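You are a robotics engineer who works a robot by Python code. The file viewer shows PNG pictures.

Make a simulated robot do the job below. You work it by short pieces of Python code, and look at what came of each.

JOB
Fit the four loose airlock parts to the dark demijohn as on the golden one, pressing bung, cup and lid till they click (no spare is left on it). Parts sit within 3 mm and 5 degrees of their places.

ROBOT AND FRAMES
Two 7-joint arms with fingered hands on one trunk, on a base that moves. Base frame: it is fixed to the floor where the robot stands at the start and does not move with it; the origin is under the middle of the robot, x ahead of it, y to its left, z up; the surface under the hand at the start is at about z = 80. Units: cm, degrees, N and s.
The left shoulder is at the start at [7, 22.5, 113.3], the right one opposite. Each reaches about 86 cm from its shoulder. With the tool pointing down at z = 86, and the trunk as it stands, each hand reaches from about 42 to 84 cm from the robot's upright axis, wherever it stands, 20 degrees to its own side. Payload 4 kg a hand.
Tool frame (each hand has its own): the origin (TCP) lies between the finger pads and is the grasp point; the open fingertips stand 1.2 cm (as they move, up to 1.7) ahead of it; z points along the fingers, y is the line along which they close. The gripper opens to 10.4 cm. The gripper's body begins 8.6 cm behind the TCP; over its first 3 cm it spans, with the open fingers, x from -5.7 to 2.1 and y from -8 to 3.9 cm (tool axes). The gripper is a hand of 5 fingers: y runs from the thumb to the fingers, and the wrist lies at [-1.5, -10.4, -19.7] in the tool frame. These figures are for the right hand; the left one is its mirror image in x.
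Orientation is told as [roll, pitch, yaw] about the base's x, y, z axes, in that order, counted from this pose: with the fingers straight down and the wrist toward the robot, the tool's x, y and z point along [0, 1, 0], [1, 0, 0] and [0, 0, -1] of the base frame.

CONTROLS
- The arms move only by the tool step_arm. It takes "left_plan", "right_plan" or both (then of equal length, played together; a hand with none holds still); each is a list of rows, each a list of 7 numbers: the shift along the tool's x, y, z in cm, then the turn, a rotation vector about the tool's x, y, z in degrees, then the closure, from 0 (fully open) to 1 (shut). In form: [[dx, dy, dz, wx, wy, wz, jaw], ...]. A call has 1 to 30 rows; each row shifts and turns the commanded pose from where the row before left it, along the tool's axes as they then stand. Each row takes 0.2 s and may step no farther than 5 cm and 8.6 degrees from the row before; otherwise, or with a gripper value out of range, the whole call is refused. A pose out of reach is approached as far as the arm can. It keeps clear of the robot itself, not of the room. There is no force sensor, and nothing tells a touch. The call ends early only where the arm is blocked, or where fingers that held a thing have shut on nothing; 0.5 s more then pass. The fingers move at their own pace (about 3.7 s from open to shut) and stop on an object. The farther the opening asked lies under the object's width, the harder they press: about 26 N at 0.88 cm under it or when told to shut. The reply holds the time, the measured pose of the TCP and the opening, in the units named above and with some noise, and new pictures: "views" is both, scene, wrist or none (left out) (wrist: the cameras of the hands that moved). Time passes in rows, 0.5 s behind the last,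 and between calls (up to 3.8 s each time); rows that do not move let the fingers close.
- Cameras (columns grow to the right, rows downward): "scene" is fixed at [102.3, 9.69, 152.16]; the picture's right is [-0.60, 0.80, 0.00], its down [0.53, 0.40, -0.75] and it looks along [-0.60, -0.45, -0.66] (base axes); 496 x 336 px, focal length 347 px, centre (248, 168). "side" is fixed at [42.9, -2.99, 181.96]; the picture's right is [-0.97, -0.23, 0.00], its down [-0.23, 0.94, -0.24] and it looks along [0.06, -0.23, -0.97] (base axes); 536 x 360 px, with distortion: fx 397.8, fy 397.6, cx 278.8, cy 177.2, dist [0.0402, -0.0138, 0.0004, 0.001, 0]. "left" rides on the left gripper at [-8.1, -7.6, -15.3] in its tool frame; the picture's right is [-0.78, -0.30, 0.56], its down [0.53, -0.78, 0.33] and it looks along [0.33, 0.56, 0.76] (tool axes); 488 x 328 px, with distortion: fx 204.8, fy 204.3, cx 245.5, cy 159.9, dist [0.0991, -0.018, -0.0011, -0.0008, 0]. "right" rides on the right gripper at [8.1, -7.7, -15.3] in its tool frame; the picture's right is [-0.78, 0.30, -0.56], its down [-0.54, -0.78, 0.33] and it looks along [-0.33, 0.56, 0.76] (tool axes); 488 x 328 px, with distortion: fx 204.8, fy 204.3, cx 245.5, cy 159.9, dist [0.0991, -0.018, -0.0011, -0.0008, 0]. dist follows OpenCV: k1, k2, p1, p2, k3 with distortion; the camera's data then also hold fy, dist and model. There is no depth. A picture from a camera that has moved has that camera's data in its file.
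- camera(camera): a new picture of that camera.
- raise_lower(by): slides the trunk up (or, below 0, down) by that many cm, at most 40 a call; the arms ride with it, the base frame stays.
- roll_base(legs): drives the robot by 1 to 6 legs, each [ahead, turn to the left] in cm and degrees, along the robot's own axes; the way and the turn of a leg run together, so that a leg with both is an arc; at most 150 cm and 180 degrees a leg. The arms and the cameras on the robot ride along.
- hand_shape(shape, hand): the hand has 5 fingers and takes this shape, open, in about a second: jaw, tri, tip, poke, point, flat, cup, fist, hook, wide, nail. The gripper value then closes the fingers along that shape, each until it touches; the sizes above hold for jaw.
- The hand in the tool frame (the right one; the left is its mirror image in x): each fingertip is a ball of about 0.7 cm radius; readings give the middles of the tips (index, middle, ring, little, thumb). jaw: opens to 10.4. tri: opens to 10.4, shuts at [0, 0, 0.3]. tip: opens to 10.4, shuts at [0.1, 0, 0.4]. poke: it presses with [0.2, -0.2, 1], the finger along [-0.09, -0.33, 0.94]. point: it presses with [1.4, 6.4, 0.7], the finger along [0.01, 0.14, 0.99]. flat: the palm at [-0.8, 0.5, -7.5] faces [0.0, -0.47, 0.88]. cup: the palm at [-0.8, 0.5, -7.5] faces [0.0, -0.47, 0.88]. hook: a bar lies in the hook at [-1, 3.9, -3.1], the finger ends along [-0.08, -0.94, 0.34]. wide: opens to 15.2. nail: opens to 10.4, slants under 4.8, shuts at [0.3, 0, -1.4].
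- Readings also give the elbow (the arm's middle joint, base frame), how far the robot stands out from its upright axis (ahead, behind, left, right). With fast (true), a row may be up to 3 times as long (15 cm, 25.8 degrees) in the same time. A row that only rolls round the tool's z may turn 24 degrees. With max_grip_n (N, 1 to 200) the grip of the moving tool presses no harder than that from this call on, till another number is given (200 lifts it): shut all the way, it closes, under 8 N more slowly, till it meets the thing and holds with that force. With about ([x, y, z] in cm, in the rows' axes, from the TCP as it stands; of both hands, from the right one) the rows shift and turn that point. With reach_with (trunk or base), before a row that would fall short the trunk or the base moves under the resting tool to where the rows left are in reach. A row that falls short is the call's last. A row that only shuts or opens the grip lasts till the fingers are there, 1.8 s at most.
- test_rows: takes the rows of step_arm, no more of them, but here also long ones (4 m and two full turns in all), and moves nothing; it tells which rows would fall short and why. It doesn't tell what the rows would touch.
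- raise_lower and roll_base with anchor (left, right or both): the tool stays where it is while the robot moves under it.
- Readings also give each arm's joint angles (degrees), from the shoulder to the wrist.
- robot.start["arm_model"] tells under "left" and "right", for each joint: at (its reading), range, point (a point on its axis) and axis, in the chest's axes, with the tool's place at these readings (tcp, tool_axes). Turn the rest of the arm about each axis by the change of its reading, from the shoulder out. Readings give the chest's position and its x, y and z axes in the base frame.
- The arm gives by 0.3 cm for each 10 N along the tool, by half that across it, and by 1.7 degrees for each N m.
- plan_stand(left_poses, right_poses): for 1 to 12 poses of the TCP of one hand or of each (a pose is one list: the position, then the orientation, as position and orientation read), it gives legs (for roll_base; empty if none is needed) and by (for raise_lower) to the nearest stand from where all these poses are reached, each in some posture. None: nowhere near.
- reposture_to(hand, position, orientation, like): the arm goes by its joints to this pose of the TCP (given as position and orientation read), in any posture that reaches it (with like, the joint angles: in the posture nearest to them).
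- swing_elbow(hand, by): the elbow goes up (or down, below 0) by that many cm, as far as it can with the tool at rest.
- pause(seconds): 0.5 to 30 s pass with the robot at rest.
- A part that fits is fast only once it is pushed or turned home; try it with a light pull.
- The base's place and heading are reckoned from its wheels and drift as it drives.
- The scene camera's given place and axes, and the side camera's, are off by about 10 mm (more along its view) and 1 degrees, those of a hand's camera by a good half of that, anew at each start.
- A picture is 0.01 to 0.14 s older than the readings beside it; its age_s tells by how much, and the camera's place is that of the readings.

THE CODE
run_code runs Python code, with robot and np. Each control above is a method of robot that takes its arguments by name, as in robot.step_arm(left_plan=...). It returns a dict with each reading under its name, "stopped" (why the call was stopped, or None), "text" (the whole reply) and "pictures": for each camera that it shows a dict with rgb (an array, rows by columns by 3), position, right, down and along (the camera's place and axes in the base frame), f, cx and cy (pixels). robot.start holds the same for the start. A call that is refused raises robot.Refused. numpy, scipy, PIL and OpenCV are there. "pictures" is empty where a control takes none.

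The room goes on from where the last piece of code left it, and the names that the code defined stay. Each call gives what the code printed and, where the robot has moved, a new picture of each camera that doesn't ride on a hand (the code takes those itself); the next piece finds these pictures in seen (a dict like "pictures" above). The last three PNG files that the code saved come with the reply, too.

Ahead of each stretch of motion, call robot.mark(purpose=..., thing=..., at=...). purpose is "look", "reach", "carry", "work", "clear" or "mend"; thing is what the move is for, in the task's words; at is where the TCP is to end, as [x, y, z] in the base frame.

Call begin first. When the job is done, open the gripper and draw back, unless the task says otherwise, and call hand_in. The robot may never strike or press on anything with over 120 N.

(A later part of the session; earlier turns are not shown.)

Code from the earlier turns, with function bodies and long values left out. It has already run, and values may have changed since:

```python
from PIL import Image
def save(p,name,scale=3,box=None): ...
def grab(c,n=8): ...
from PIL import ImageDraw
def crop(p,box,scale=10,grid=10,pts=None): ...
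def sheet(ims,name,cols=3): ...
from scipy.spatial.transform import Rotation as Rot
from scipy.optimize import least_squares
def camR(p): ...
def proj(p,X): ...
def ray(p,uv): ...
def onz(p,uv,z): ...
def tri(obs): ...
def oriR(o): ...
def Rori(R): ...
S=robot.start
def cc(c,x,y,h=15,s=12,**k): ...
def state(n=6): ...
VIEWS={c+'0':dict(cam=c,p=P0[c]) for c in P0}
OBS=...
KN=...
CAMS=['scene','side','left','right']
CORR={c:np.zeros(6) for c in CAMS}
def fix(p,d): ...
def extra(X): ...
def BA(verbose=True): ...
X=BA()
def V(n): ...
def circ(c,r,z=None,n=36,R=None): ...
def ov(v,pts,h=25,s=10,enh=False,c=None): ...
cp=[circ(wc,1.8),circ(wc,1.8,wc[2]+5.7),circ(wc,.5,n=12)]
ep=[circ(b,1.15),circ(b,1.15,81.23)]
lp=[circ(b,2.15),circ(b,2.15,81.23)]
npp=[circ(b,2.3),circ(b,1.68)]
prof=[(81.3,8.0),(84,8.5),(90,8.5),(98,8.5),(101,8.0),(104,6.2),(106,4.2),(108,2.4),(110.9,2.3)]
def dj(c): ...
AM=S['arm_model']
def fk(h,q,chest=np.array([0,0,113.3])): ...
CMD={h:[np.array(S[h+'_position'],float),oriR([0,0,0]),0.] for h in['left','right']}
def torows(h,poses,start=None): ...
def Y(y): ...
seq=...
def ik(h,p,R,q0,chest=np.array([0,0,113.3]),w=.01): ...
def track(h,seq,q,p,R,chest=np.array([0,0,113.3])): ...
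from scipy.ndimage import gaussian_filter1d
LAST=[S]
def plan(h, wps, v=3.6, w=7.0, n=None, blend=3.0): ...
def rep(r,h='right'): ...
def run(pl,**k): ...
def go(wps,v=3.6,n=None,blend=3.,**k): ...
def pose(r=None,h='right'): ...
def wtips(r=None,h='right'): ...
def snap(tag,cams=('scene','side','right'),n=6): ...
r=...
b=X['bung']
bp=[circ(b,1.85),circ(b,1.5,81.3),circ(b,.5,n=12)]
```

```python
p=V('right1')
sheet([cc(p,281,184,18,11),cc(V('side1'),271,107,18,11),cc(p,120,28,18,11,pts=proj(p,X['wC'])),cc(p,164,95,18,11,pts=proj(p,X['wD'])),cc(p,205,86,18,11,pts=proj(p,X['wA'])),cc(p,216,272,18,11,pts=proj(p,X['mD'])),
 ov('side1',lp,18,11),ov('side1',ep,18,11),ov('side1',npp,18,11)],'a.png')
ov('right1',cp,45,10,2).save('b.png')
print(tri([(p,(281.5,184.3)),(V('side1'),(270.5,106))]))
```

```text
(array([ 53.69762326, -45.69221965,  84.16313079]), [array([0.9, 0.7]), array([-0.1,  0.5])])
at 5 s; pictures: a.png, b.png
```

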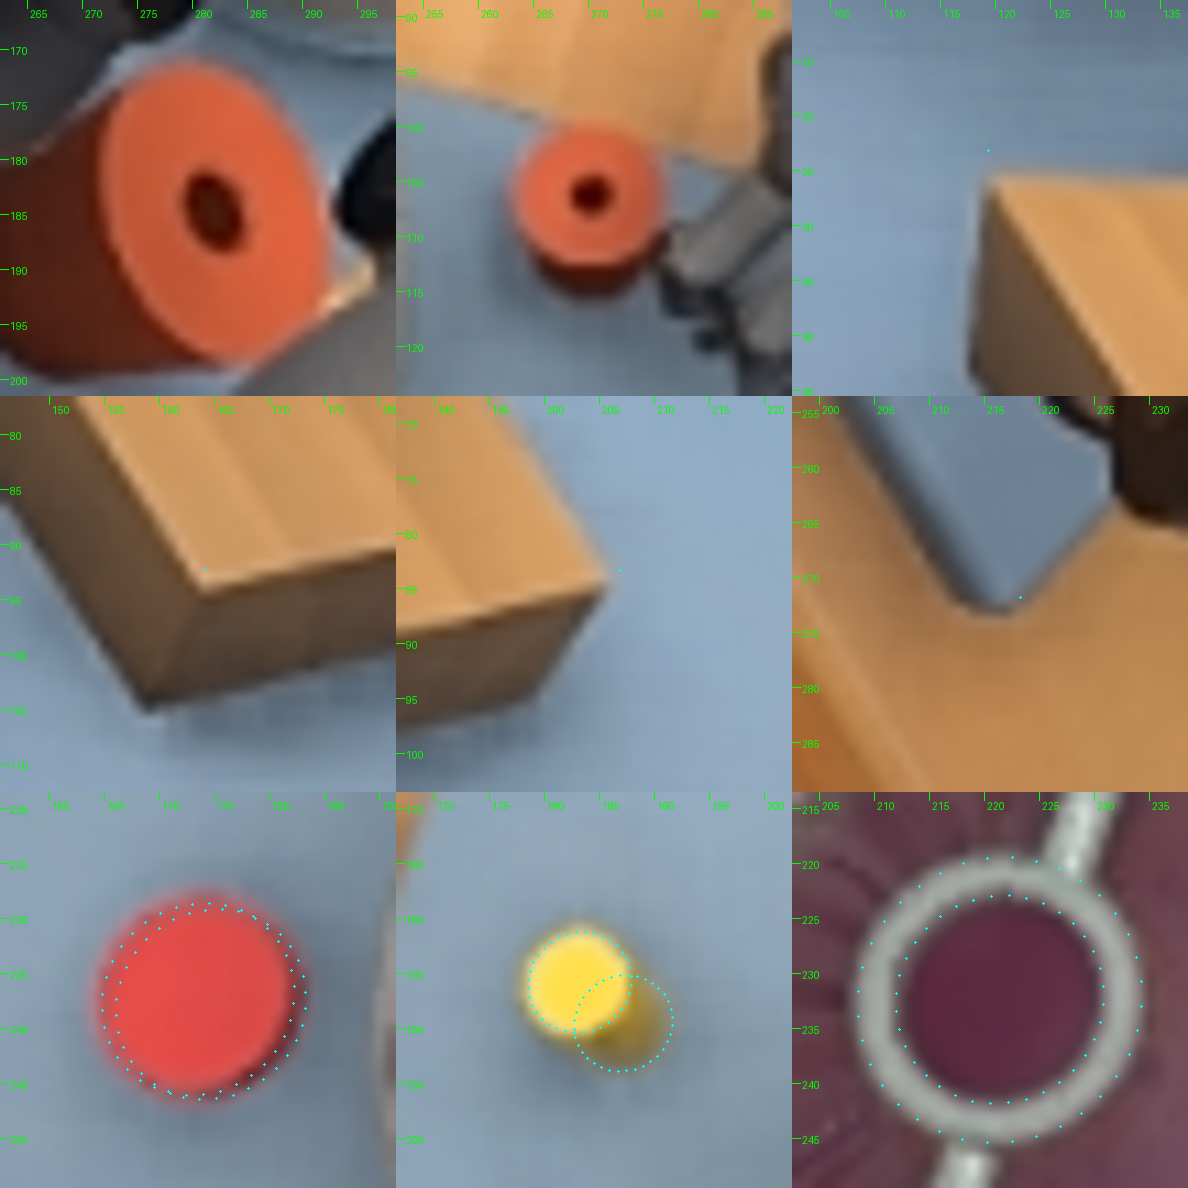

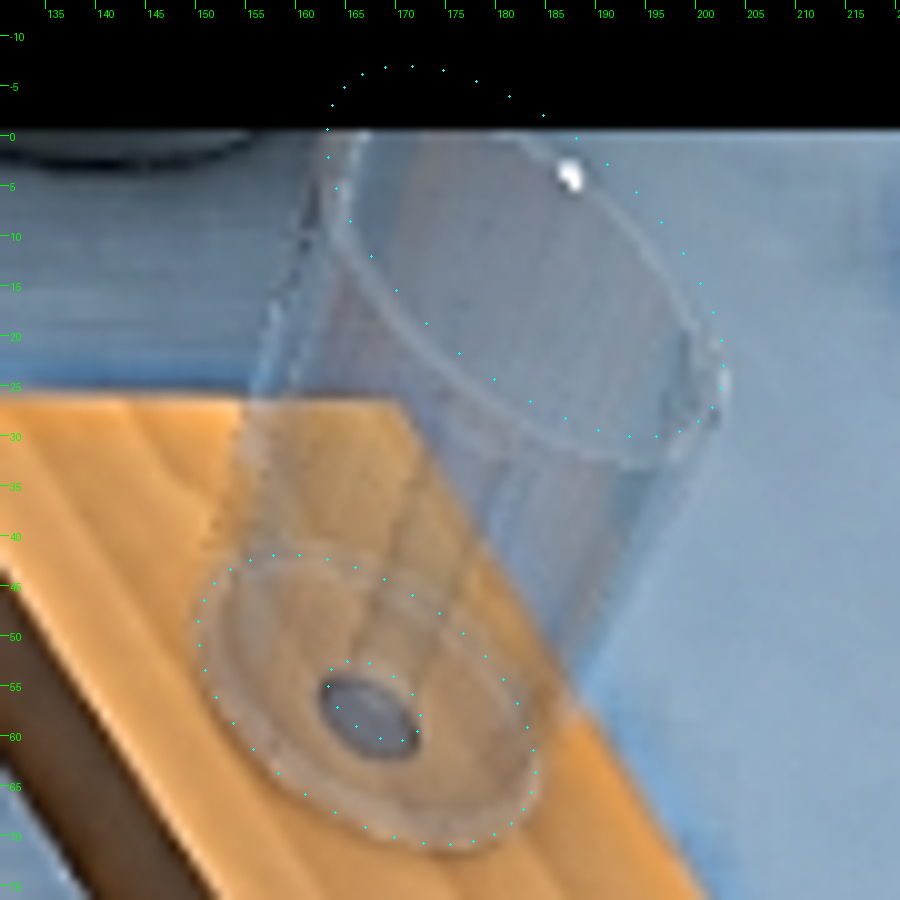

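```python
for k,uv in dict(wC=(119,25.7),wB=(170.5,26.4),wD=(163.7,94.3),wA=(205.7,84.6),mD=(216.6,272.6)).items(): OBS[k]['right1']=uv
OBS['hole']={'right1':(167.5,58.1),'scene0':(250.8,203.2),'side0':(263.8,181.9),'right0':(133.0,166.3)}
OBS['bung2']={'right1':(282.0,184.7),'side1':(270.3,106.1)}
OBS['lid']['side1']=(172.4,236.7)
t1=wtips()
KN+=[('right1',t1[0],(248.8,164.6),.7),('right1',t1[1],(261.8,173.3),.7),('scene1',t1[0],(213.4,162.8),.7),('scene1',t1[1],(206.8,162),1),('side1',t1[0],(286.8,123.8),.7),('side1',t1[4],(315.8,114.8),.7)]
DV={}
def V(n): return fix(fix(VIEWS[n]['p'],CORR[VIEWS[n]['cam']]),DV.get(n,np.zeros(6)))
def extra(X): 
    return [(X['wA'][2]-X[k][2])/.05 for k in ['wB','wC','wD','hole']]+[(X['mC'][2]-X[k][2])/.05 for k in ['mB','mD']]+[(X['s1'][2]-X['s2'][2])/.1,(X['bung'][2]-X['bung2'][2])/.03]
def BA(verbose=True):
    names=list(OBS);used=sorted({v for n in names for v in OBS[n]}|{k[0] for k in KN});hv=[v for v in used if VIEWS[v]['cam'] in('left','right')]
    X0=[tri([(V(v),uv) for v,uv in OBS[n].items()])[0] for n in names]
    x0=np.r_[np.concatenate([CORR[c] for c in CAMS]),np.ravel(X0),np.zeros(6*len(hv))];o2=24+3*len(names)
    def res(x,show=False):
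        C={c:x[6*i:6*i+6] for i,c in enumerate(CAMS)}
        X={n:x[24+3*i:27+3*i] for i,n in enumerate(names)}
        W={v:fix(VIEWS[v]['p'],C[VIEWS[v]['cam']]) for v in used}
        o=[]
        for i,v in enumerate(hv):
            d=x[o2+6*i:o2+6*i+6];W[v]=fix(W[v],d);o+=list(d/np.array([.08,.08,.08,.1,.1,.1]))
        for n in names:
            e={v:proj(W[v],X[n])[0]-uv for v,uv in OBS[n].items()}
            for v in e:o+=list(e[v]/VIEWS[v].get('s',.3))
            if show: print(n,X[n].round(2),{v:e[v].round(1).tolist() for v in e})
        for v,Xk,uv,s in KN:
            e=proj(fix(VIEWS[v]['p'],C[VIEWS[v]['cam']]),Xk)[0]-uv;o+=list(e/s)
            if show: print(v,e.round(1),end=' ')
        for c in CAMS:
            k=1 if c in('scene','side') else .55
            o+=list(C[c]/(k*np.array([.8,.8,1.3,.8,.8,.8])))
        return np.array(o+extra(X))
    s=least_squares(res,x0,loss='soft_l1',f_scale=2)
    for i,c in enumerate(CAMS): CORR[c]=s.x[6*i:6*i+6]
    for i,v in enumerate(hv): DV[v]=s.x[o2+6*i:o2+6*i+6]
    if verbose: res(s.x,True); print(); print({c:CORR[c].round(2).tolist() for c in CAMS});print({c:DV[c].round(2).tolist() for c in DV})
    return {n:s.x[24+3*i:27+3*i] for i,n in enumerate(names)}
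X=BA()
q=np.array(LAST[-1]['right_joint angles'])
seq=[((53.7,-45.7,88),Y(-45),.45),((53.7,-45.7,84),Y(-45),.45),((46,-40,100),Y(-40),.45),((48,-25,117),Y(-30),.45),((53.6,-8.5,117),Y(-25),.45),((53.6,-8.5,112),Y(-25),.45),((53.6,-8.5,121),Y(-25),.45),((50.6,-25.3,116),Y(10),.4),((50.6,-25.3,87),Y(10),.4)]
track('right',seq,q,*CMD['right'][:2])
print(robot.test_rows(right_plan=torows('right',seq))['text'])
```

```text
wA [ 53.18 -29.4   83.55] {'scene0': [-0.1, 0.2], 'side0': [0.2, -0.0], 'right0': [-0.4, -0.0], 'right1': [0.1, 0.1]}
wB [ 53.78 -21.47  83.56] {'scene0': [-0.1, 0.2], 'side0': [0.2, -0.2], 'right0': [-0.3, -0.0], 'right1': [0.1, 0.0]}
wC [ 47.81 -21.1   83.53] {'scene0': [0.1, -0.1], 'side0': [-0.2, -0.0], 'right0': [0.1, 0.1], 'right1': [-0.0, -0.0]}
wD [ 47.3  -29.    83.52] {'scene0': [-0.1, -0.3], 'side0': [-0.1, 0.0], 'right0': [0.2, -0.1], 'right1': [-0.1, -0.1]}
bung [ 44.88 -42.74  84.35] {'scene0': [0.2, 0.2], 'side0': [0.1, -0.1], 'right0': [0.1, -0.0]}
bell [ 69.29 -18.06  85.64] {'scene0': [-0.2, -0.1], 'side0': [0.2, 0.0], 'left0': [-0.2, 0.1], 'right0': [0.1, -0.0]}
lid [69.31 -6.69 82.46] {'scene0': [-0.3, -0.1], 'left0': [-0.2, -0.2], 'side1': [0.5, 0.3]}
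glid [ 65.44 -40.09 118.51] {'scene0': [-0.1, -0.2], 'side0': [-0.1, 0.1], 'right0': [-0.2, 0.1]}
neck [ 53.57  -8.42 110.93] {'scene0': [0.0, 0.0], 'side0': [-0.0, -0.0]}
mC [44.53  1.29 81.08] {'scene0': [-0.1, -0.1], 'side0': [-0.0, 0.1]}
mD [ 41.51 -47.81  81.08] {'side0': [-0.1, 0.0], 'right0': [0.0, 0.2], 'right1': [0.0, -0.0]}
mB [76.55 -0.62 81.08] {'side0': [-0.3, -0.2], 'left0': [0.1, 0.4]}
s1 [ 77.39 -27.55  80.58] {'scene0': [0.8, 0.3], 'side0': [-0.3, -0.1], 'left0': [0.3, -0.2]}
s2 [ 77.58 -23.47  80.59] {'side0': [0.0, -0.1], 'left0': [-0.1, 0.1]}
hole [ 50.53 -25.23  83.57] {'right1': [-0.2, 0.1], 'scene0': [0.0, -0.0], 'side0': [-0.1, 0.1], 'right0': [0.2, -0.2]}
bung2 [ 53.57 -45.58  84.34] {'right1': [0.1, 0.0], 'side1': [0.1, 0.2]}
scene0 [0.1 0.6] scene0 [ 0.1 -0.3] scene0 [-0.1 -0.5] scene0 [-0.  -0.1] scene0 [0.2 0.9] scene0 [-0.5  0.4] scene0 [ 0.8 -0. ] scene0 [-0.  -0.1] side0 [ 0.6 -0.2] side0 [-0.7 -0.3] right0 [-0.7  0.9] right0 [-0.8 -0.5] right0 [-0.2  0.5] left0 [-0.   0.3] left0 [ 0.6 -1. ] left0 [-0.2  0.4] right1 [ 0.8 -0.4] right1 [ 0.4 -0.4] scene1 [0.2 0.1] scene1 [ 1.2 -0. ] side1 [0.6 0.2] side1 [-0.2  0.2] 
{'scene': [0.32, 1.13, -0.46, -0.03, -1.34, 0.24], 'side': [0.25, -0.2, -0.6, -0.28, -0.77, -0.32], 'left': [-0.83, 0.0, 0.89, -0.12, 0.38, -0.27], 'right': [-0.12, -0.34, 0.33, 0.33, 0.11, 0.67]}
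{'left0': [-0.05, 0.02, 0.01, 0.0, 0.03, -0.01], 'right0': [-0.02, 0.03, 0.03, 0.04, 0.01, -0.0], 'right1': [-0.02, 0.0, -0.04, -0.0, 0.02, 0.03]}
[ 53.7 -45.7  88. ] [  0.   0. -45.] e0.00 [ 41.  67. -40. 105.  39. -87.  72.] elb [ 17. -52. 104.] wr [ 45. -39. 108.]
[ 53.7 -45.7  84. ] [  0.   0. -45.] e0.00 [ 38.  66. -41. 103.  36. -82.  74.] elb [ 17. -52. 103.] wr [ 45. -39. 104.]
[ 46. -40. 100.] [  0.   0. -40.] e0.00 [  50.   74.  -32.  125.   54. -105.   74.] elb [ 16. -54. 108.] wr [ 37. -34. 120.]
[ 48. -25. 117.] [  0.   0. -30.] e0.00 [ 116.   51.  -77.  112.   80. -114.   83.] elb [ 27. -47. 124.] wr [ 38. -21. 137.]
[ 53.6  -8.5 117. ] [  0.   0. -25.] e0.00 [ 115.   23.  -80.   94.   76. -111.   89.] elb [ 35. -34. 127.] wr [ 44.  -5. 137.]
[ 53.6  -8.5 112. ] [  0.   0. -25.] e0.00 [ 111.   25.  -82.  100.   74. -108.   93.] elb [ 36. -35. 124.] wr [ 44.  -5. 132.]
[ 53.6  -8.5 121. ] [  0.   0. -25.] e0.00 [ 119.   21.  -79.   88.   78. -113.   85.] elb [ 34. -33. 129.] wr [ 44.  -5. 141.]
[ 50.6 -25.3 116. ] [ 0.  0. 10.] e0.00 [108.  59. -70. 108.  86. -92.  39.] elb [ 24. -50. 120.] wr [ 41. -29. 136.]
[ 50.6 -25.3  87. ] [ 0.  0. 10.] e0.00 [ 76.  68. -87. 122.  52. -59.  53.] elb [ 21. -52. 110.] wr [ 41. -29. 107.]
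every row is in reach
right fingertips at the last pose, as now bent (base frame): [[54.0, -23.8, 86.6], [54.3, -25.4, 86.6], [50.2, -27.8, 92.5], [50.3, -28.9, 93.2], [46.8, -25.9, 86.7]]
at 5 s; pictures: scene, side
```

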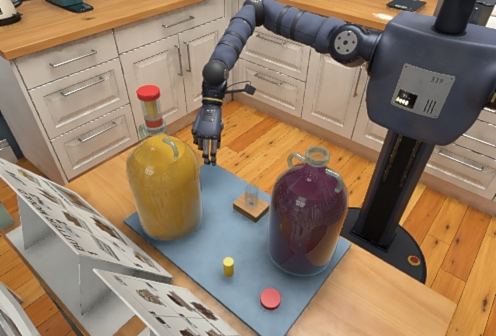

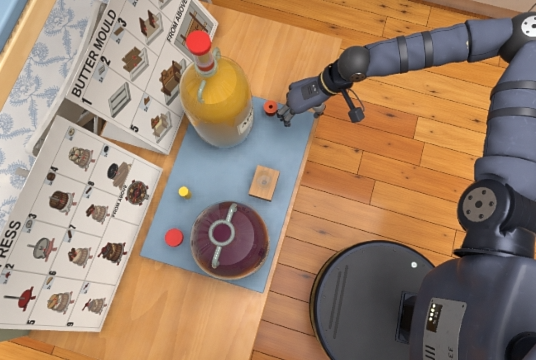

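```python
CMD['right'][0]=CMD['right'][0]+[-.12,.08,0]
robot.mark(purpose='reach',thing='bung',at=[53.57,-45.58,83.95])
r=go([((50.5,-45.2,88.2),Y(-32),.44),((53.57,-45.58,86.4),Y(-45),.45)])
snap('2')
b=X['bung2'];bp=[circ(b,1.85),circ(b,1.5,81.1),circ(b,.5,n=12)]
save(V('right2'),'a.png',2)
sheet([ov('right2',bp,30,9),ov('right2',[wtips()[[0,1,4]]],67,4),ov('scene2',[wtips()],45,6),ov('side2',[wtips()],45,6)],'b.png',2)
```

```text
t 7.6 stop None right [53.66, -45.6, 86.52] [0.0, 0.0, -45.2] w 5.7 err [ 0.09 -0.02  0.12] q [38.0, 66.2, -37.5, 104.9, 37.3, -86.2, 72.5] elb [17.21, -52.4, 102.93]
at 8 s; pictures: scene, side, a.png, b.png
```

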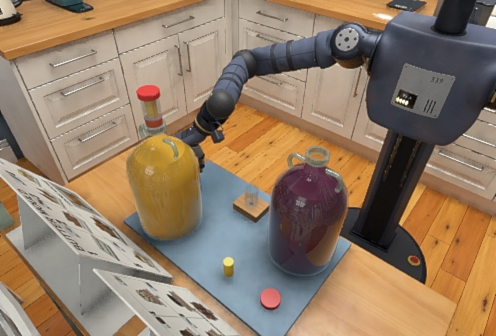

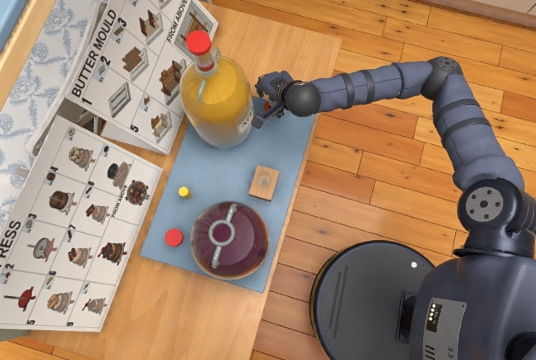

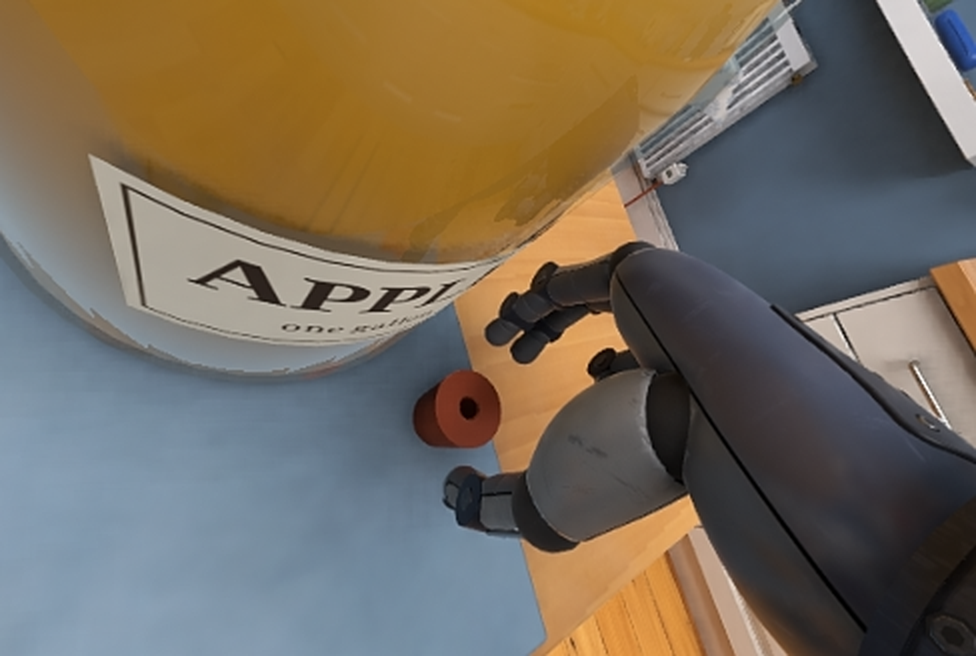

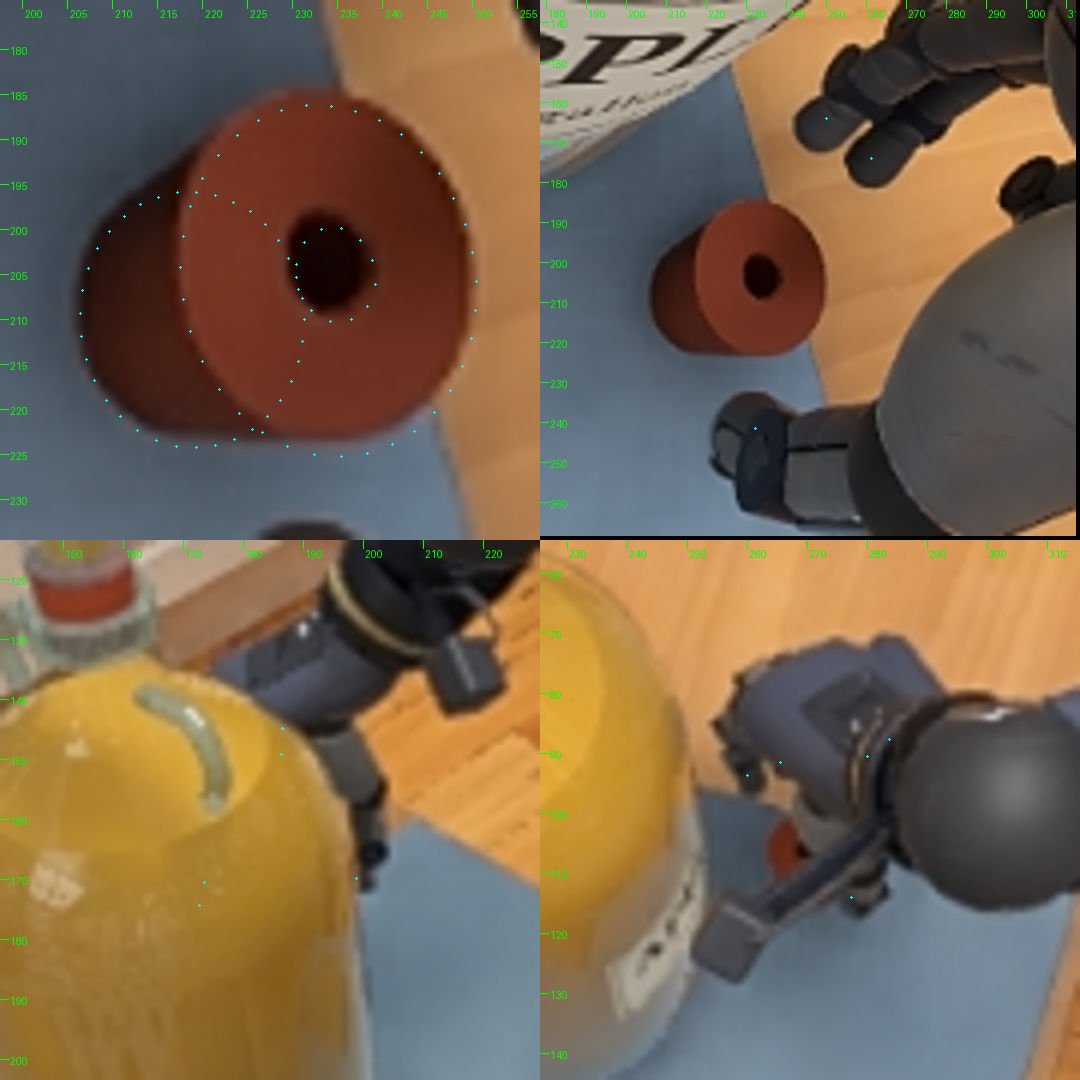

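```python
OBS['bung2']['right2']=(233.7,203.3)
X=BA(False);print(X['bung2'],X['neck'],X['hole'],X['mD'],CORR,DV)
b=X['bung2']
robot.mark(purpose='reach',thing='bung',at=[b[0],b[1],b[2]-.35])
g=np.array([b[0],b[1],b[2]-.35])
pl=plan('right',[(g,Y(-45),.47)],n=3)+[(g,Y(-45),.75)]
r=run({'right':pl},max_grip_n=26);print(r['right_fingertips'])
snap('3')
bp=[circ(b,1.85),circ(b,1.5,81.1),circ(b,.5,n=12),wtips()[[0,1,4]]]
sheet([ov('right3',bp,45,10)],'b.png',1)
```

```text
[ 53.68357297 -45.61538819  84.25646566] [ 53.56998659  -8.41669762 110.91093674] [ 50.57324057 -25.23619781  83.53498462] [ 41.57219471 -47.83422047  81.02361278] {'scene': array([ 0.33752808,  1.08084955, -0.50204293,  0.02727092, -1.31467432,  0.22979159]), 'side': array([ 0.35071353, -0.19596904, -0.61208837, -0.28351634, -0.69246782, -0.29160704]), 'left': array([-0.81008605,  0.00689211,  0.89648122, -0.12982384,  0.42385774, -0.23166683]), 'right': array([-0.11035496, -0.31720699,  0.3683806 ,  0.28696815,  0.10769155,  0.67913793])} {'left0': array([-0.04943706,  0.01440195,  0.00837062,  0.00195066,  0.0367026 , -0.01081659]), 'right0': array([-0.01747624,  0.0228178 ,  0.02593498,  0.03500547,  0.00863713, -0.00778997]), 'right1': array([-0.01905058, -0.00736432, -0.02697626, -0.00797727,  0.00936164,  0.02689353]), 'right2': array([ 0.03089563,  0.04324493, -0.00714519,  0.02375352, -0.01637302,  0.00480581])}
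t 9.7 stop None right [53.65, -45.6, 83.91] [-0.1, -0.1, -45.1] w 2.9 err [-0.03  0.02  0.  ] q [35.5, 65.3, -38.4, 103.6, 35.1, -83.3, 73.7] elb [16.61, -51.98, 102.0]
[[0.91, 2.07, 0.4], [-0.88, 2.0, 0.25], [-2.47, -0.71, -5.9], [-3.61, -0.75, -6.56], [-0.01, -2.21, 0.3]]
at 10 s; pictures: scene, side, b.png
```

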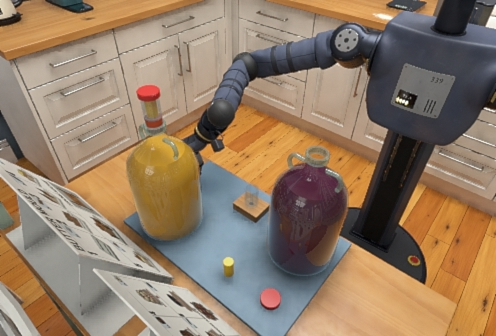

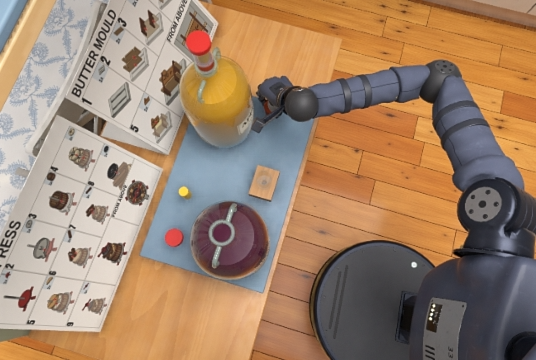

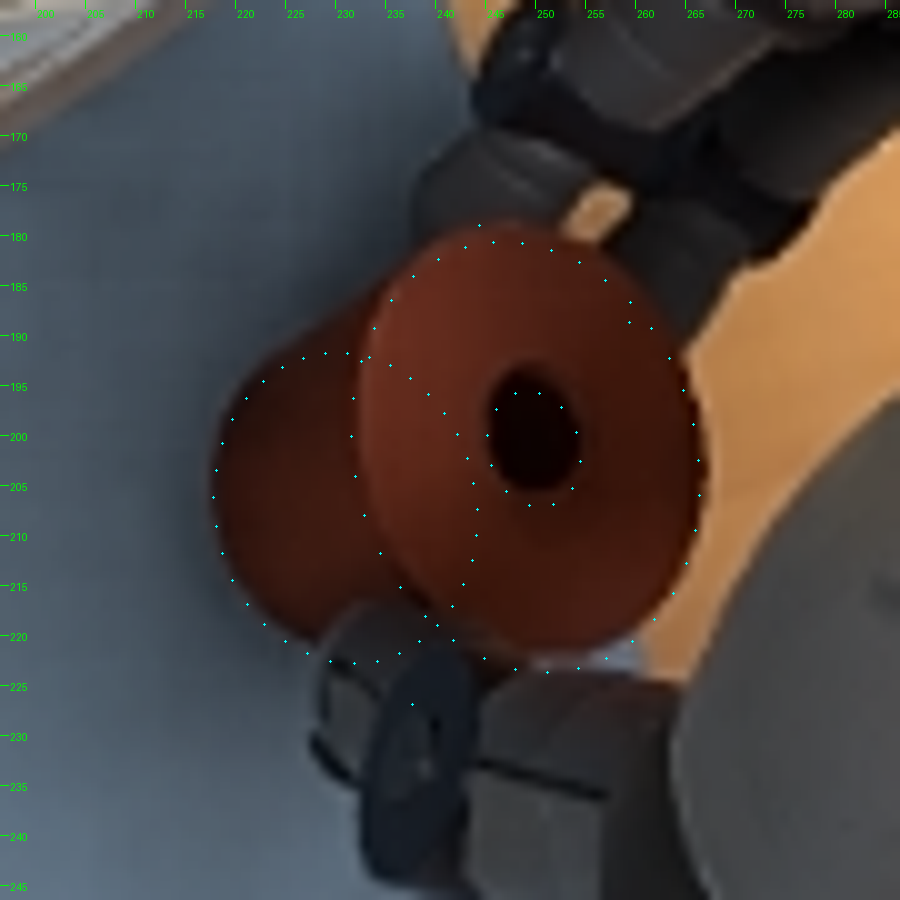

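```python
N=X['neck'].copy()
robot.mark(purpose='carry',thing='bung',at=[N[0],N[1],114.8])
CMD['right'][2]=.85
r=go([((52,-45.6,92),Y(-45),.85),((50,-38,108),Y(-35),.85),((52,-22,117),Y(-28),.85),((N[0],N[1],117),Y(-25),.85),((N[0],N[1],114.8),Y(-25),.85)],blend=2.0)
print(r['right_fingertips'])
snap('4')
def held(c,r,R=None,rr=None):
    p,T=pose(rr);return circ(p+T@np.array(c),r,R=T if R is None else T@R)
npp=[circ(N,2.3),circ(N,1.68)]
hb=[held((.1,0,-.35),1.85),held((.1,0,2.85),1.5),held((.1,0,-.35),.5)[::3]]
sheet([ov('right4',hb+npp,40,10),ov('scene4',hb+npp+[wtips()[[0,1,4]]],25,16)],'b.png',2)
save(V('right4'),'a.png',2)
ov('side4',hb+npp+[wtips()[[0,1,4]]],30,10).save('c.png')
```

```text
t 13.9 stop None right [53.6, -8.36, 114.91] [0.0, 0.2, -24.8] w 2.28 err [0.03 0.06 0.11] q [122.6, 24.2, -93.1, 96.6, 83.6, -100.3, 92.4] elb [32.84, -33.92, 129.99]
[[0.74, 2.0, 0.41], [-0.85, 1.89, 0.35], [-2.52, -0.48, -6.61], [-3.75, -0.51, -7.05], [-0.11, -2.21, 0.26]]
at 14 s; pictures: scene, side, b.png, a.png, c.png
```

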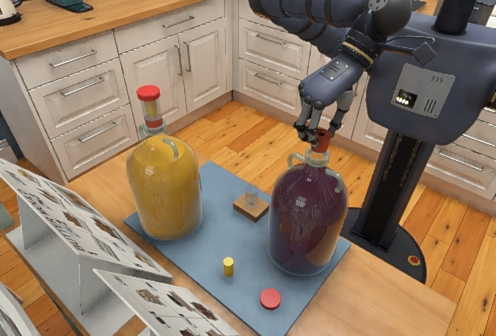

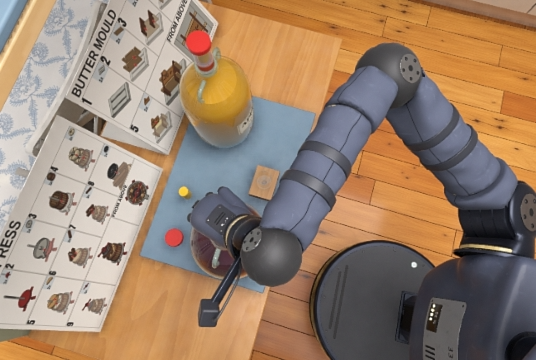

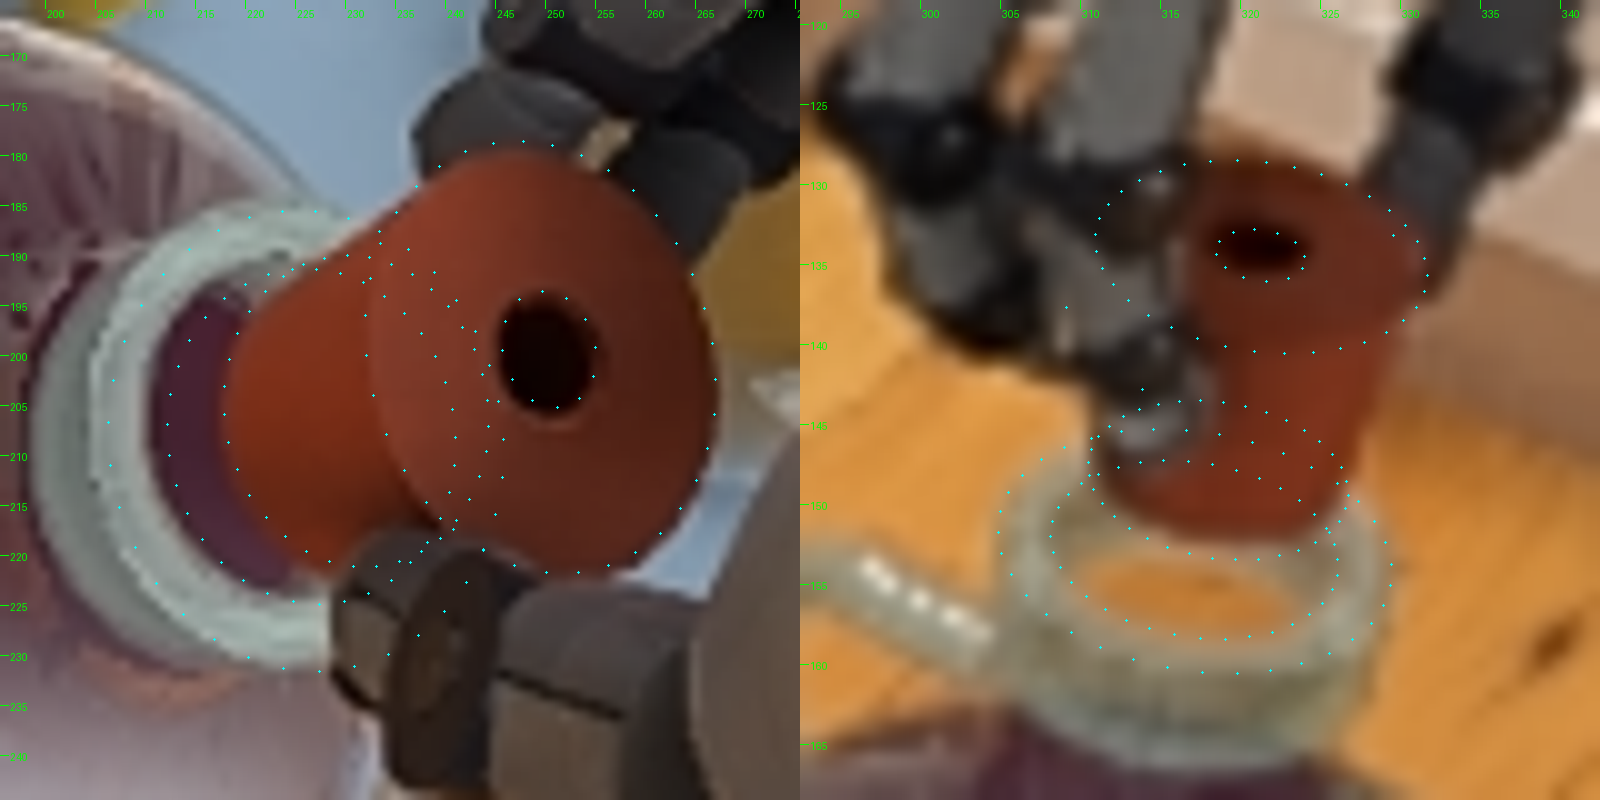

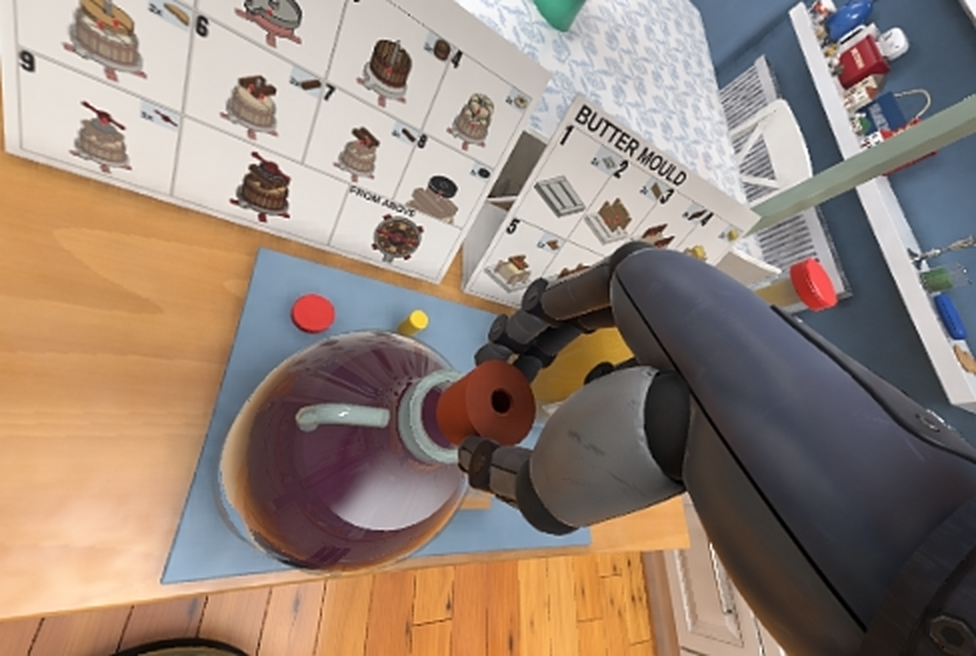

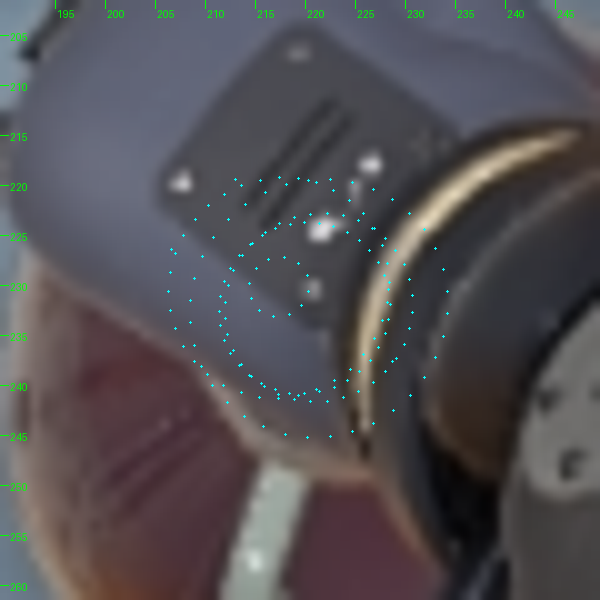

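```python
p=V('right4')
ims=[]
for k,r_ in [('lid',2.15),('bell',1.15),('glid',2.15),('mB',0),('mC',0),('s1',0),('s2',0),('mD',0)]:
    print(k,proj(p,X[k]).round(1));ims.append(ov(p,[circ(X[k],r_)],16,12))
sheet(ims,'a.png',4);print(proj(p,N))
```

```text
lid [[158.5 155.7]]
bell [[210.7 159.6]]
glid [[411. 140.]]
mB [[131.1 123.6]]
mC [[ 83.6 291. ]]
s1 [[232.5 145.5]]
s2 [[220.6 142.1]]
mD [[296.3 271.3]]
[[227.28747439 207.60013276]]
at 14 s; pictures: a.png
```

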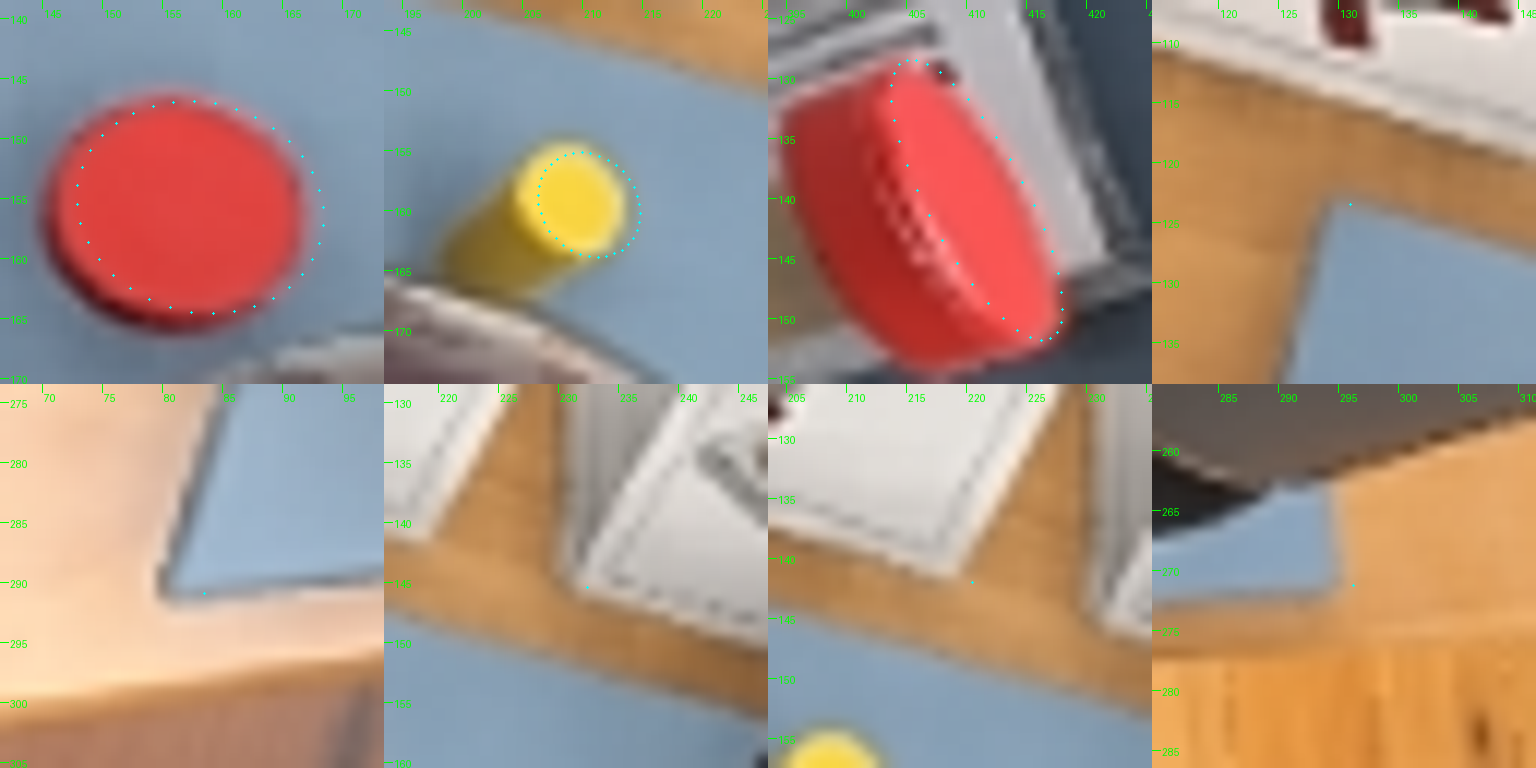

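```python
for k,uv in dict(lid=(156.6,155.5),bell=(209.1,159.2),glid=(410.2,139.8),mB=(129.3,123.0),mC=(80.3,290.8),s1=(231.1,145.4),s2=(219,141.6),mD=(294.9,271.5),neck=(225.1,206.9)).items(): OBS[k]['right4']=uv
OBS['hb4']={'right4':(249.9,200.2),'scene4':(321.2,133.9)}
X=BA();print(X['hb4']-X['neck'],CMD['right'][0])
```

```text
wA [ 53.3  -29.39  83.42] {'scene0': [-0.1, 0.2], 'side0': [0.2, -0.0], 'right0': [-0.4, -0.0], 'right1': [0.1, 0.1]}
wB [ 53.9  -21.44  83.44] {'scene0': [-0.1, 0.2], 'side0': [0.2, -0.2], 'right0': [-0.3, -0.0], 'right1': [0.1, 0.0]}
wC [ 47.91 -21.07  83.4 ] {'scene0': [0.1, -0.2], 'side0': [-0.2, -0.0], 'right0': [0.1, 0.1], 'right1': [-0.0, -0.0]}
wD [ 47.4  -29.    83.39] {'scene0': [-0.1, -0.3], 'side0': [-0.1, 0.0], 'right0': [0.2, -0.1], 'right1': [-0.1, -0.1]}
bung [ 44.98 -42.77  84.21] {'scene0': [0.1, 0.2], 'side0': [0.0, -0.1], 'right0': [-0.0, 0.0]}
bell [ 69.44 -18.02  85.55] {'scene0': [-0.1, -0.0], 'side0': [0.2, 0.1], 'left0': [-0.2, 0.1], 'right0': [0.1, -0.0], 'right4': [0.2, 0.0]}
lid [69.44 -6.64 82.29] {'scene0': [-0.2, -0.0], 'left0': [-0.2, -0.1], 'side1': [0.6, 0.3], 'right4': [0.1, -0.1]}
glid [ 65.49 -40.09 118.56] {'scene0': [0.0, -0.3], 'side0': [-0.1, -0.0], 'right0': [0.0, 0.0], 'right4': [-0.2, 0.0]}
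neck [ 53.64  -8.35 110.92] {'scene0': [0.1, 0.1], 'side0': [-0.0, 0.0], 'right4': [0.1, 0.0]}
mC [44.67  1.39 80.95] {'scene0': [-0.2, -0.0], 'side0': [-0.2, 0.1], 'right4': [0.0, 0.1]}
mD [ 41.6  -47.85  80.95] {'side0': [-0.1, -0.0], 'right0': [-0.0, 0.3], 'right1': [-0.0, -0.1], 'right4': [0.1, -0.1]}
mB [76.72 -0.56 80.95] {'side0': [-0.2, -0.2], 'left0': [0.1, 0.3], 'right4': [-0.0, -0.1]}
s1 [ 77.57 -27.54  80.43] {'scene0': [1.0, 0.5], 'side0': [-0.2, -0.1], 'left0': [0.4, -0.2], 'right4': [0.1, -0.1]}
s2 [ 77.79 -23.44  80.42] {'side0': [-0.0, -0.0], 'left0': [-0.1, 0.0], 'right4': [0.2, 0.2]}
hole [ 50.63 -25.22  83.44] {'right1': [-0.2, 0.1], 'scene0': [-0.0, -0.1], 'side0': [-0.1, 0.1], 'right0': [0.2, -0.2]}
bung2 [ 53.71 -45.63  84.21] {'right1': [0.1, 0.0], 'side1': [-0.1, 0.1], 'right2': [0.0, 0.0]}
hb4 [ 53.57  -8.33 115.31] {'right4': [-0.1, -0.0], 'scene4': [-0.1, -0.1]}
scene0 [0.2 0.5] scene0 [ 0.2 -0.4] scene0 [-0.  -0.6] scene0 [-0.  -0.3] scene0 [0.  0.9] scene0 [-0.7  0.4] scene0 [ 0.5 -0.1] scene0 [-0.4 -0.1] side0 [ 0.8 -0.2] side0 [-0.6 -0.4] right0 [-0.9  0.8] right0 [-1.  -0.5] right0 [-0.4  0.5] left0 [0.  0.3] left0 [ 0.7 -1. ] left0 [-0.2  0.4] right1 [ 0.6 -0.5] right1 [ 0.2 -0.4] scene1 [ 0.4 -0.4] scene1 [ 1.4 -0.5] side1 [1.  0.1] side1 [0.1 0.1] 
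{'scene': [0.28, 0.97, -0.7, 0.15, -1.34, 0.17], 'side': [0.3, -0.17, -0.73, -0.28, -0.69, -0.34], 'left': [-0.81, 0.01, 0.98, -0.14, 0.45, -0.21], 'right': [-0.14, -0.3, 0.41, 0.25, 0.0, 0.7]}
{'left0': [-0.05, 0.01, 0.01, 0.0, 0.04, -0.01], 'right0': [-0.02, 0.01, -0.05, 0.03, 0.06, -0.03], 'right1': [-0.04, 0.0, -0.03, 0.0, 0.02, 0.01], 'right2': [0.0, 0.03, -0.01, 0.02, -0.0, 0.0], 'right4': [0.09, 0.02, 0.07, -0.0, -0.12, 0.04]}
[-0.07168845  0.02615164  4.39118959] [ 53.56998659  -8.41669762 114.8       ]
at 14 s; pictures: none, as the robot has not moved
```

```python
N=X['neck'].copy();T=np.array([53.64,-8.43])
robot.mark(purpose='work',thing='bung',at=[*T,111.5])
pl=[(np.r_[T,z],Y(-25),.85) for z in (114.3,113.6,113.0,112.5,112.1,111.8,111.5)]
r=run({'right':pl});print(r['right_fingertips']);print([l for l in r['text'].split('\n') if not l.startswith(('left','right'))])
snap('5')
npp=[circ(N,2.3),circ(N,1.68)];sb=[circ(N,1.85,N[2]+1.7),circ(N,.5,N[2]+1.7,12)]
sheet([ov('right5',sb+npp,40,10),ov('scene5',sb+npp+[wtips()[[0,1,4]]],25,16)],'b.png',2)
```

```text
t 15.5 stop None right [53.65, -8.35, 112.32] [0.5, -0.6, -25.0] w 2.29 err [0.01 0.08 0.82] q [120.1, 25.2, -93.9, 99.8, 80.8, -98.8, 95.4] elb [33.71, -34.86, 128.67]
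[[0.92, 1.95, 0.44], [-0.76, 1.92, 0.42], [-2.52, -0.48, -6.61], [-3.75, -0.51, -7.05], [-0.02, -2.29, 0.23]]
['time: 15.5', 'trunk travel left (down, up): [-62.8, 31.2]', 'robot x, y, heading: [0.07, 0.1, 0.1]', 'stands out: [58.8, 27.0, 55.6, 40.9]', 'chest position: [-0.1, -0.01, 113.27]', 'chest axes: [[1.0, -0.0001, 0.0012], [0.0001, 1.0, -0.0002], [-0.0012, 0.0002, 1.0]]']
at 16 s; pictures: scene, side, b.png
```

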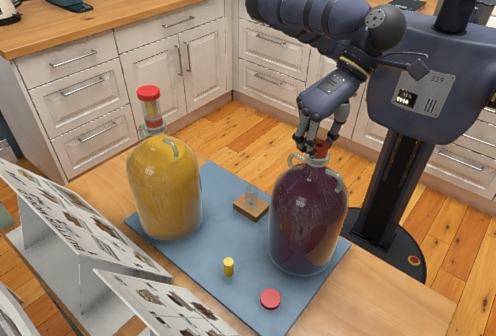

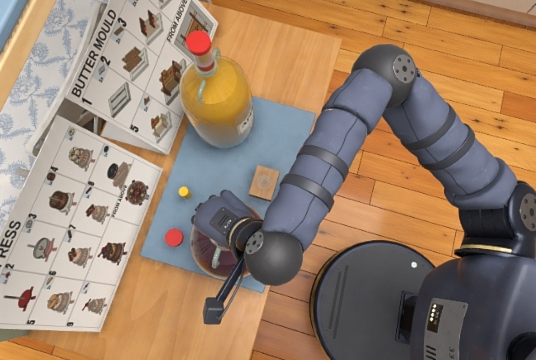

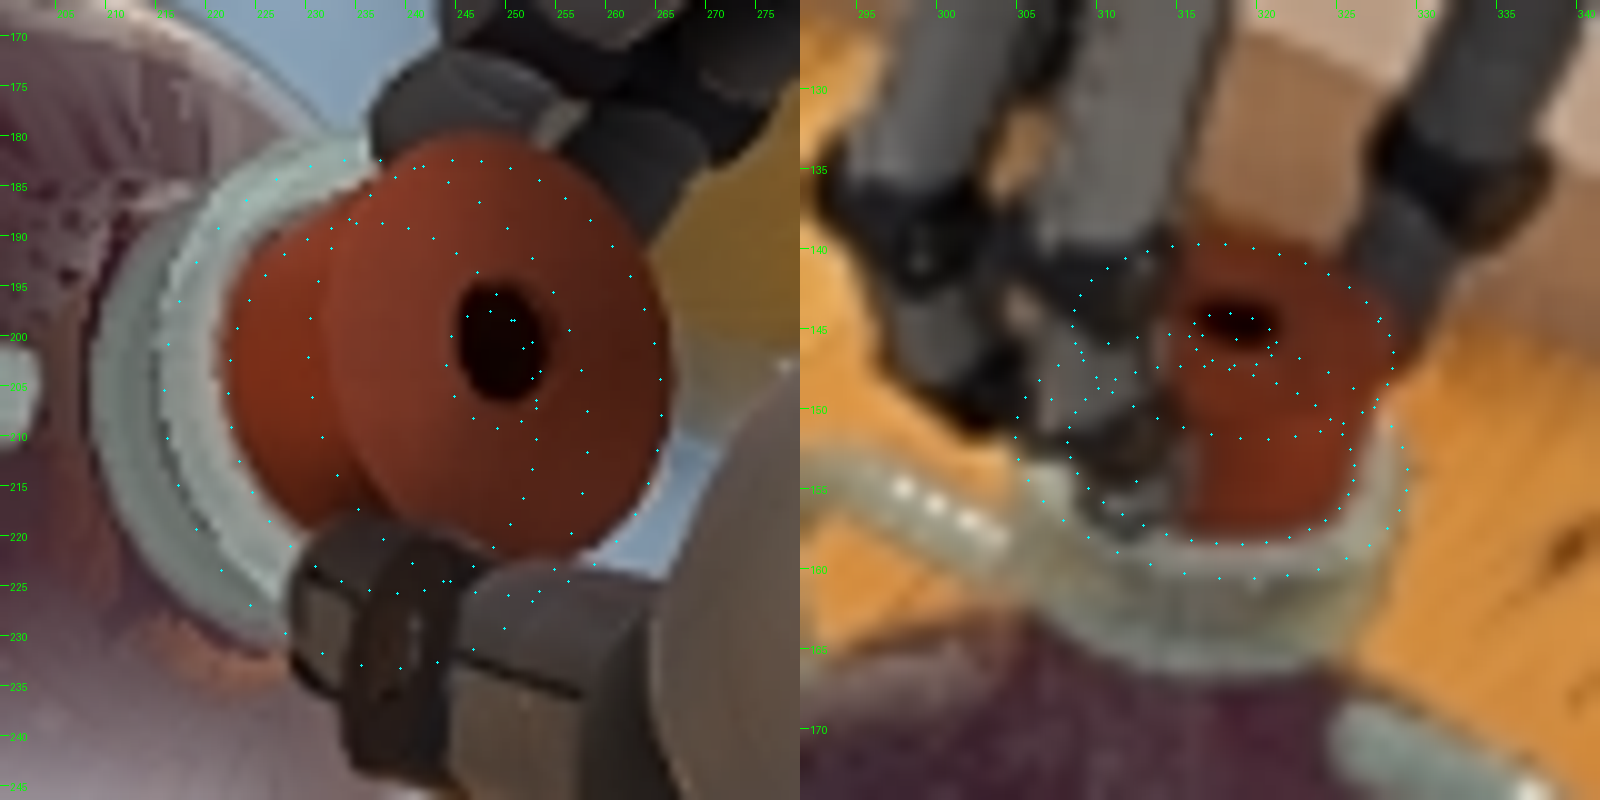

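```python
from scipy.ndimage import map_coordinates
def unwrap(v,c,rf,z0,z1,az=60,s=60):
    p=V(v) if isinstance(v,str) else v
    d=p['position'][:2]-c[:2];a0=np.arctan2(d[1],d[0])
    zs=np.arange(z1,z0,-1/s);A=a0+np.radians(np.linspace(-az,az,240))
    Z,AA=np.meshgrid(zs,A,indexing='ij');Rr=rf(Z)
    uv=proj(p,np.stack([c[0]+Rr*np.cos(AA),c[1]+Rr*np.sin(AA),Z],-1).reshape(-1,3))
    a=np.stack([map_coordinates(p['rgbf'][...,k],[uv[:,1],uv[:,0]],order=3).reshape(Z.shape) for k in range(3)],-1)
    im=Image.fromarray(np.clip(a,0,255).astype(np.uint8));dr=ImageDraw.Draw(im)
    for z in np.arange(np.ceil(z0*2)/2,z1,.5):
        y=(z1-z)*s;dr.line([(110,y),(130,y)],fill=(0,255,255));dr.text((0,y-5),'%.1f'%z,fill=(0,255,0))
    dr.text((90,0),v if isinstance(v,str) else '',fill=(0,255,0))
    return im
rf=lambda z:np.interp(z,[110.9,112.6],[1.68,1.85])
G=X['glid']
sheet([unwrap('scene5',G,rf,109.5,114.5,s=120),unwrap('right0',G,rf,109.5,114.5,s=120),unwrap('side0',G,rf,109.5,114.5,s=120),unwrap('scene5',N,rf,109.5,114.5,s=120),unwrap('right5',N,rf,109.5,114.5,s=120)],'a.png',5)
print(tri([(V('scene5'),(318.9,144.7)),(V('right5'),(248.6,200.6))]))
sheet([cc(V('right4'),385,148,40,10),cc(V('scene5'),151,110,25,16)],'b.png',2)
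```

```text
(array([ 53.80241052,  -8.19819635, 112.95323087]), [array([0.3, 0.3]), array([0.9, 0.1])])
at 16 s; pictures: a.png, b.png
```

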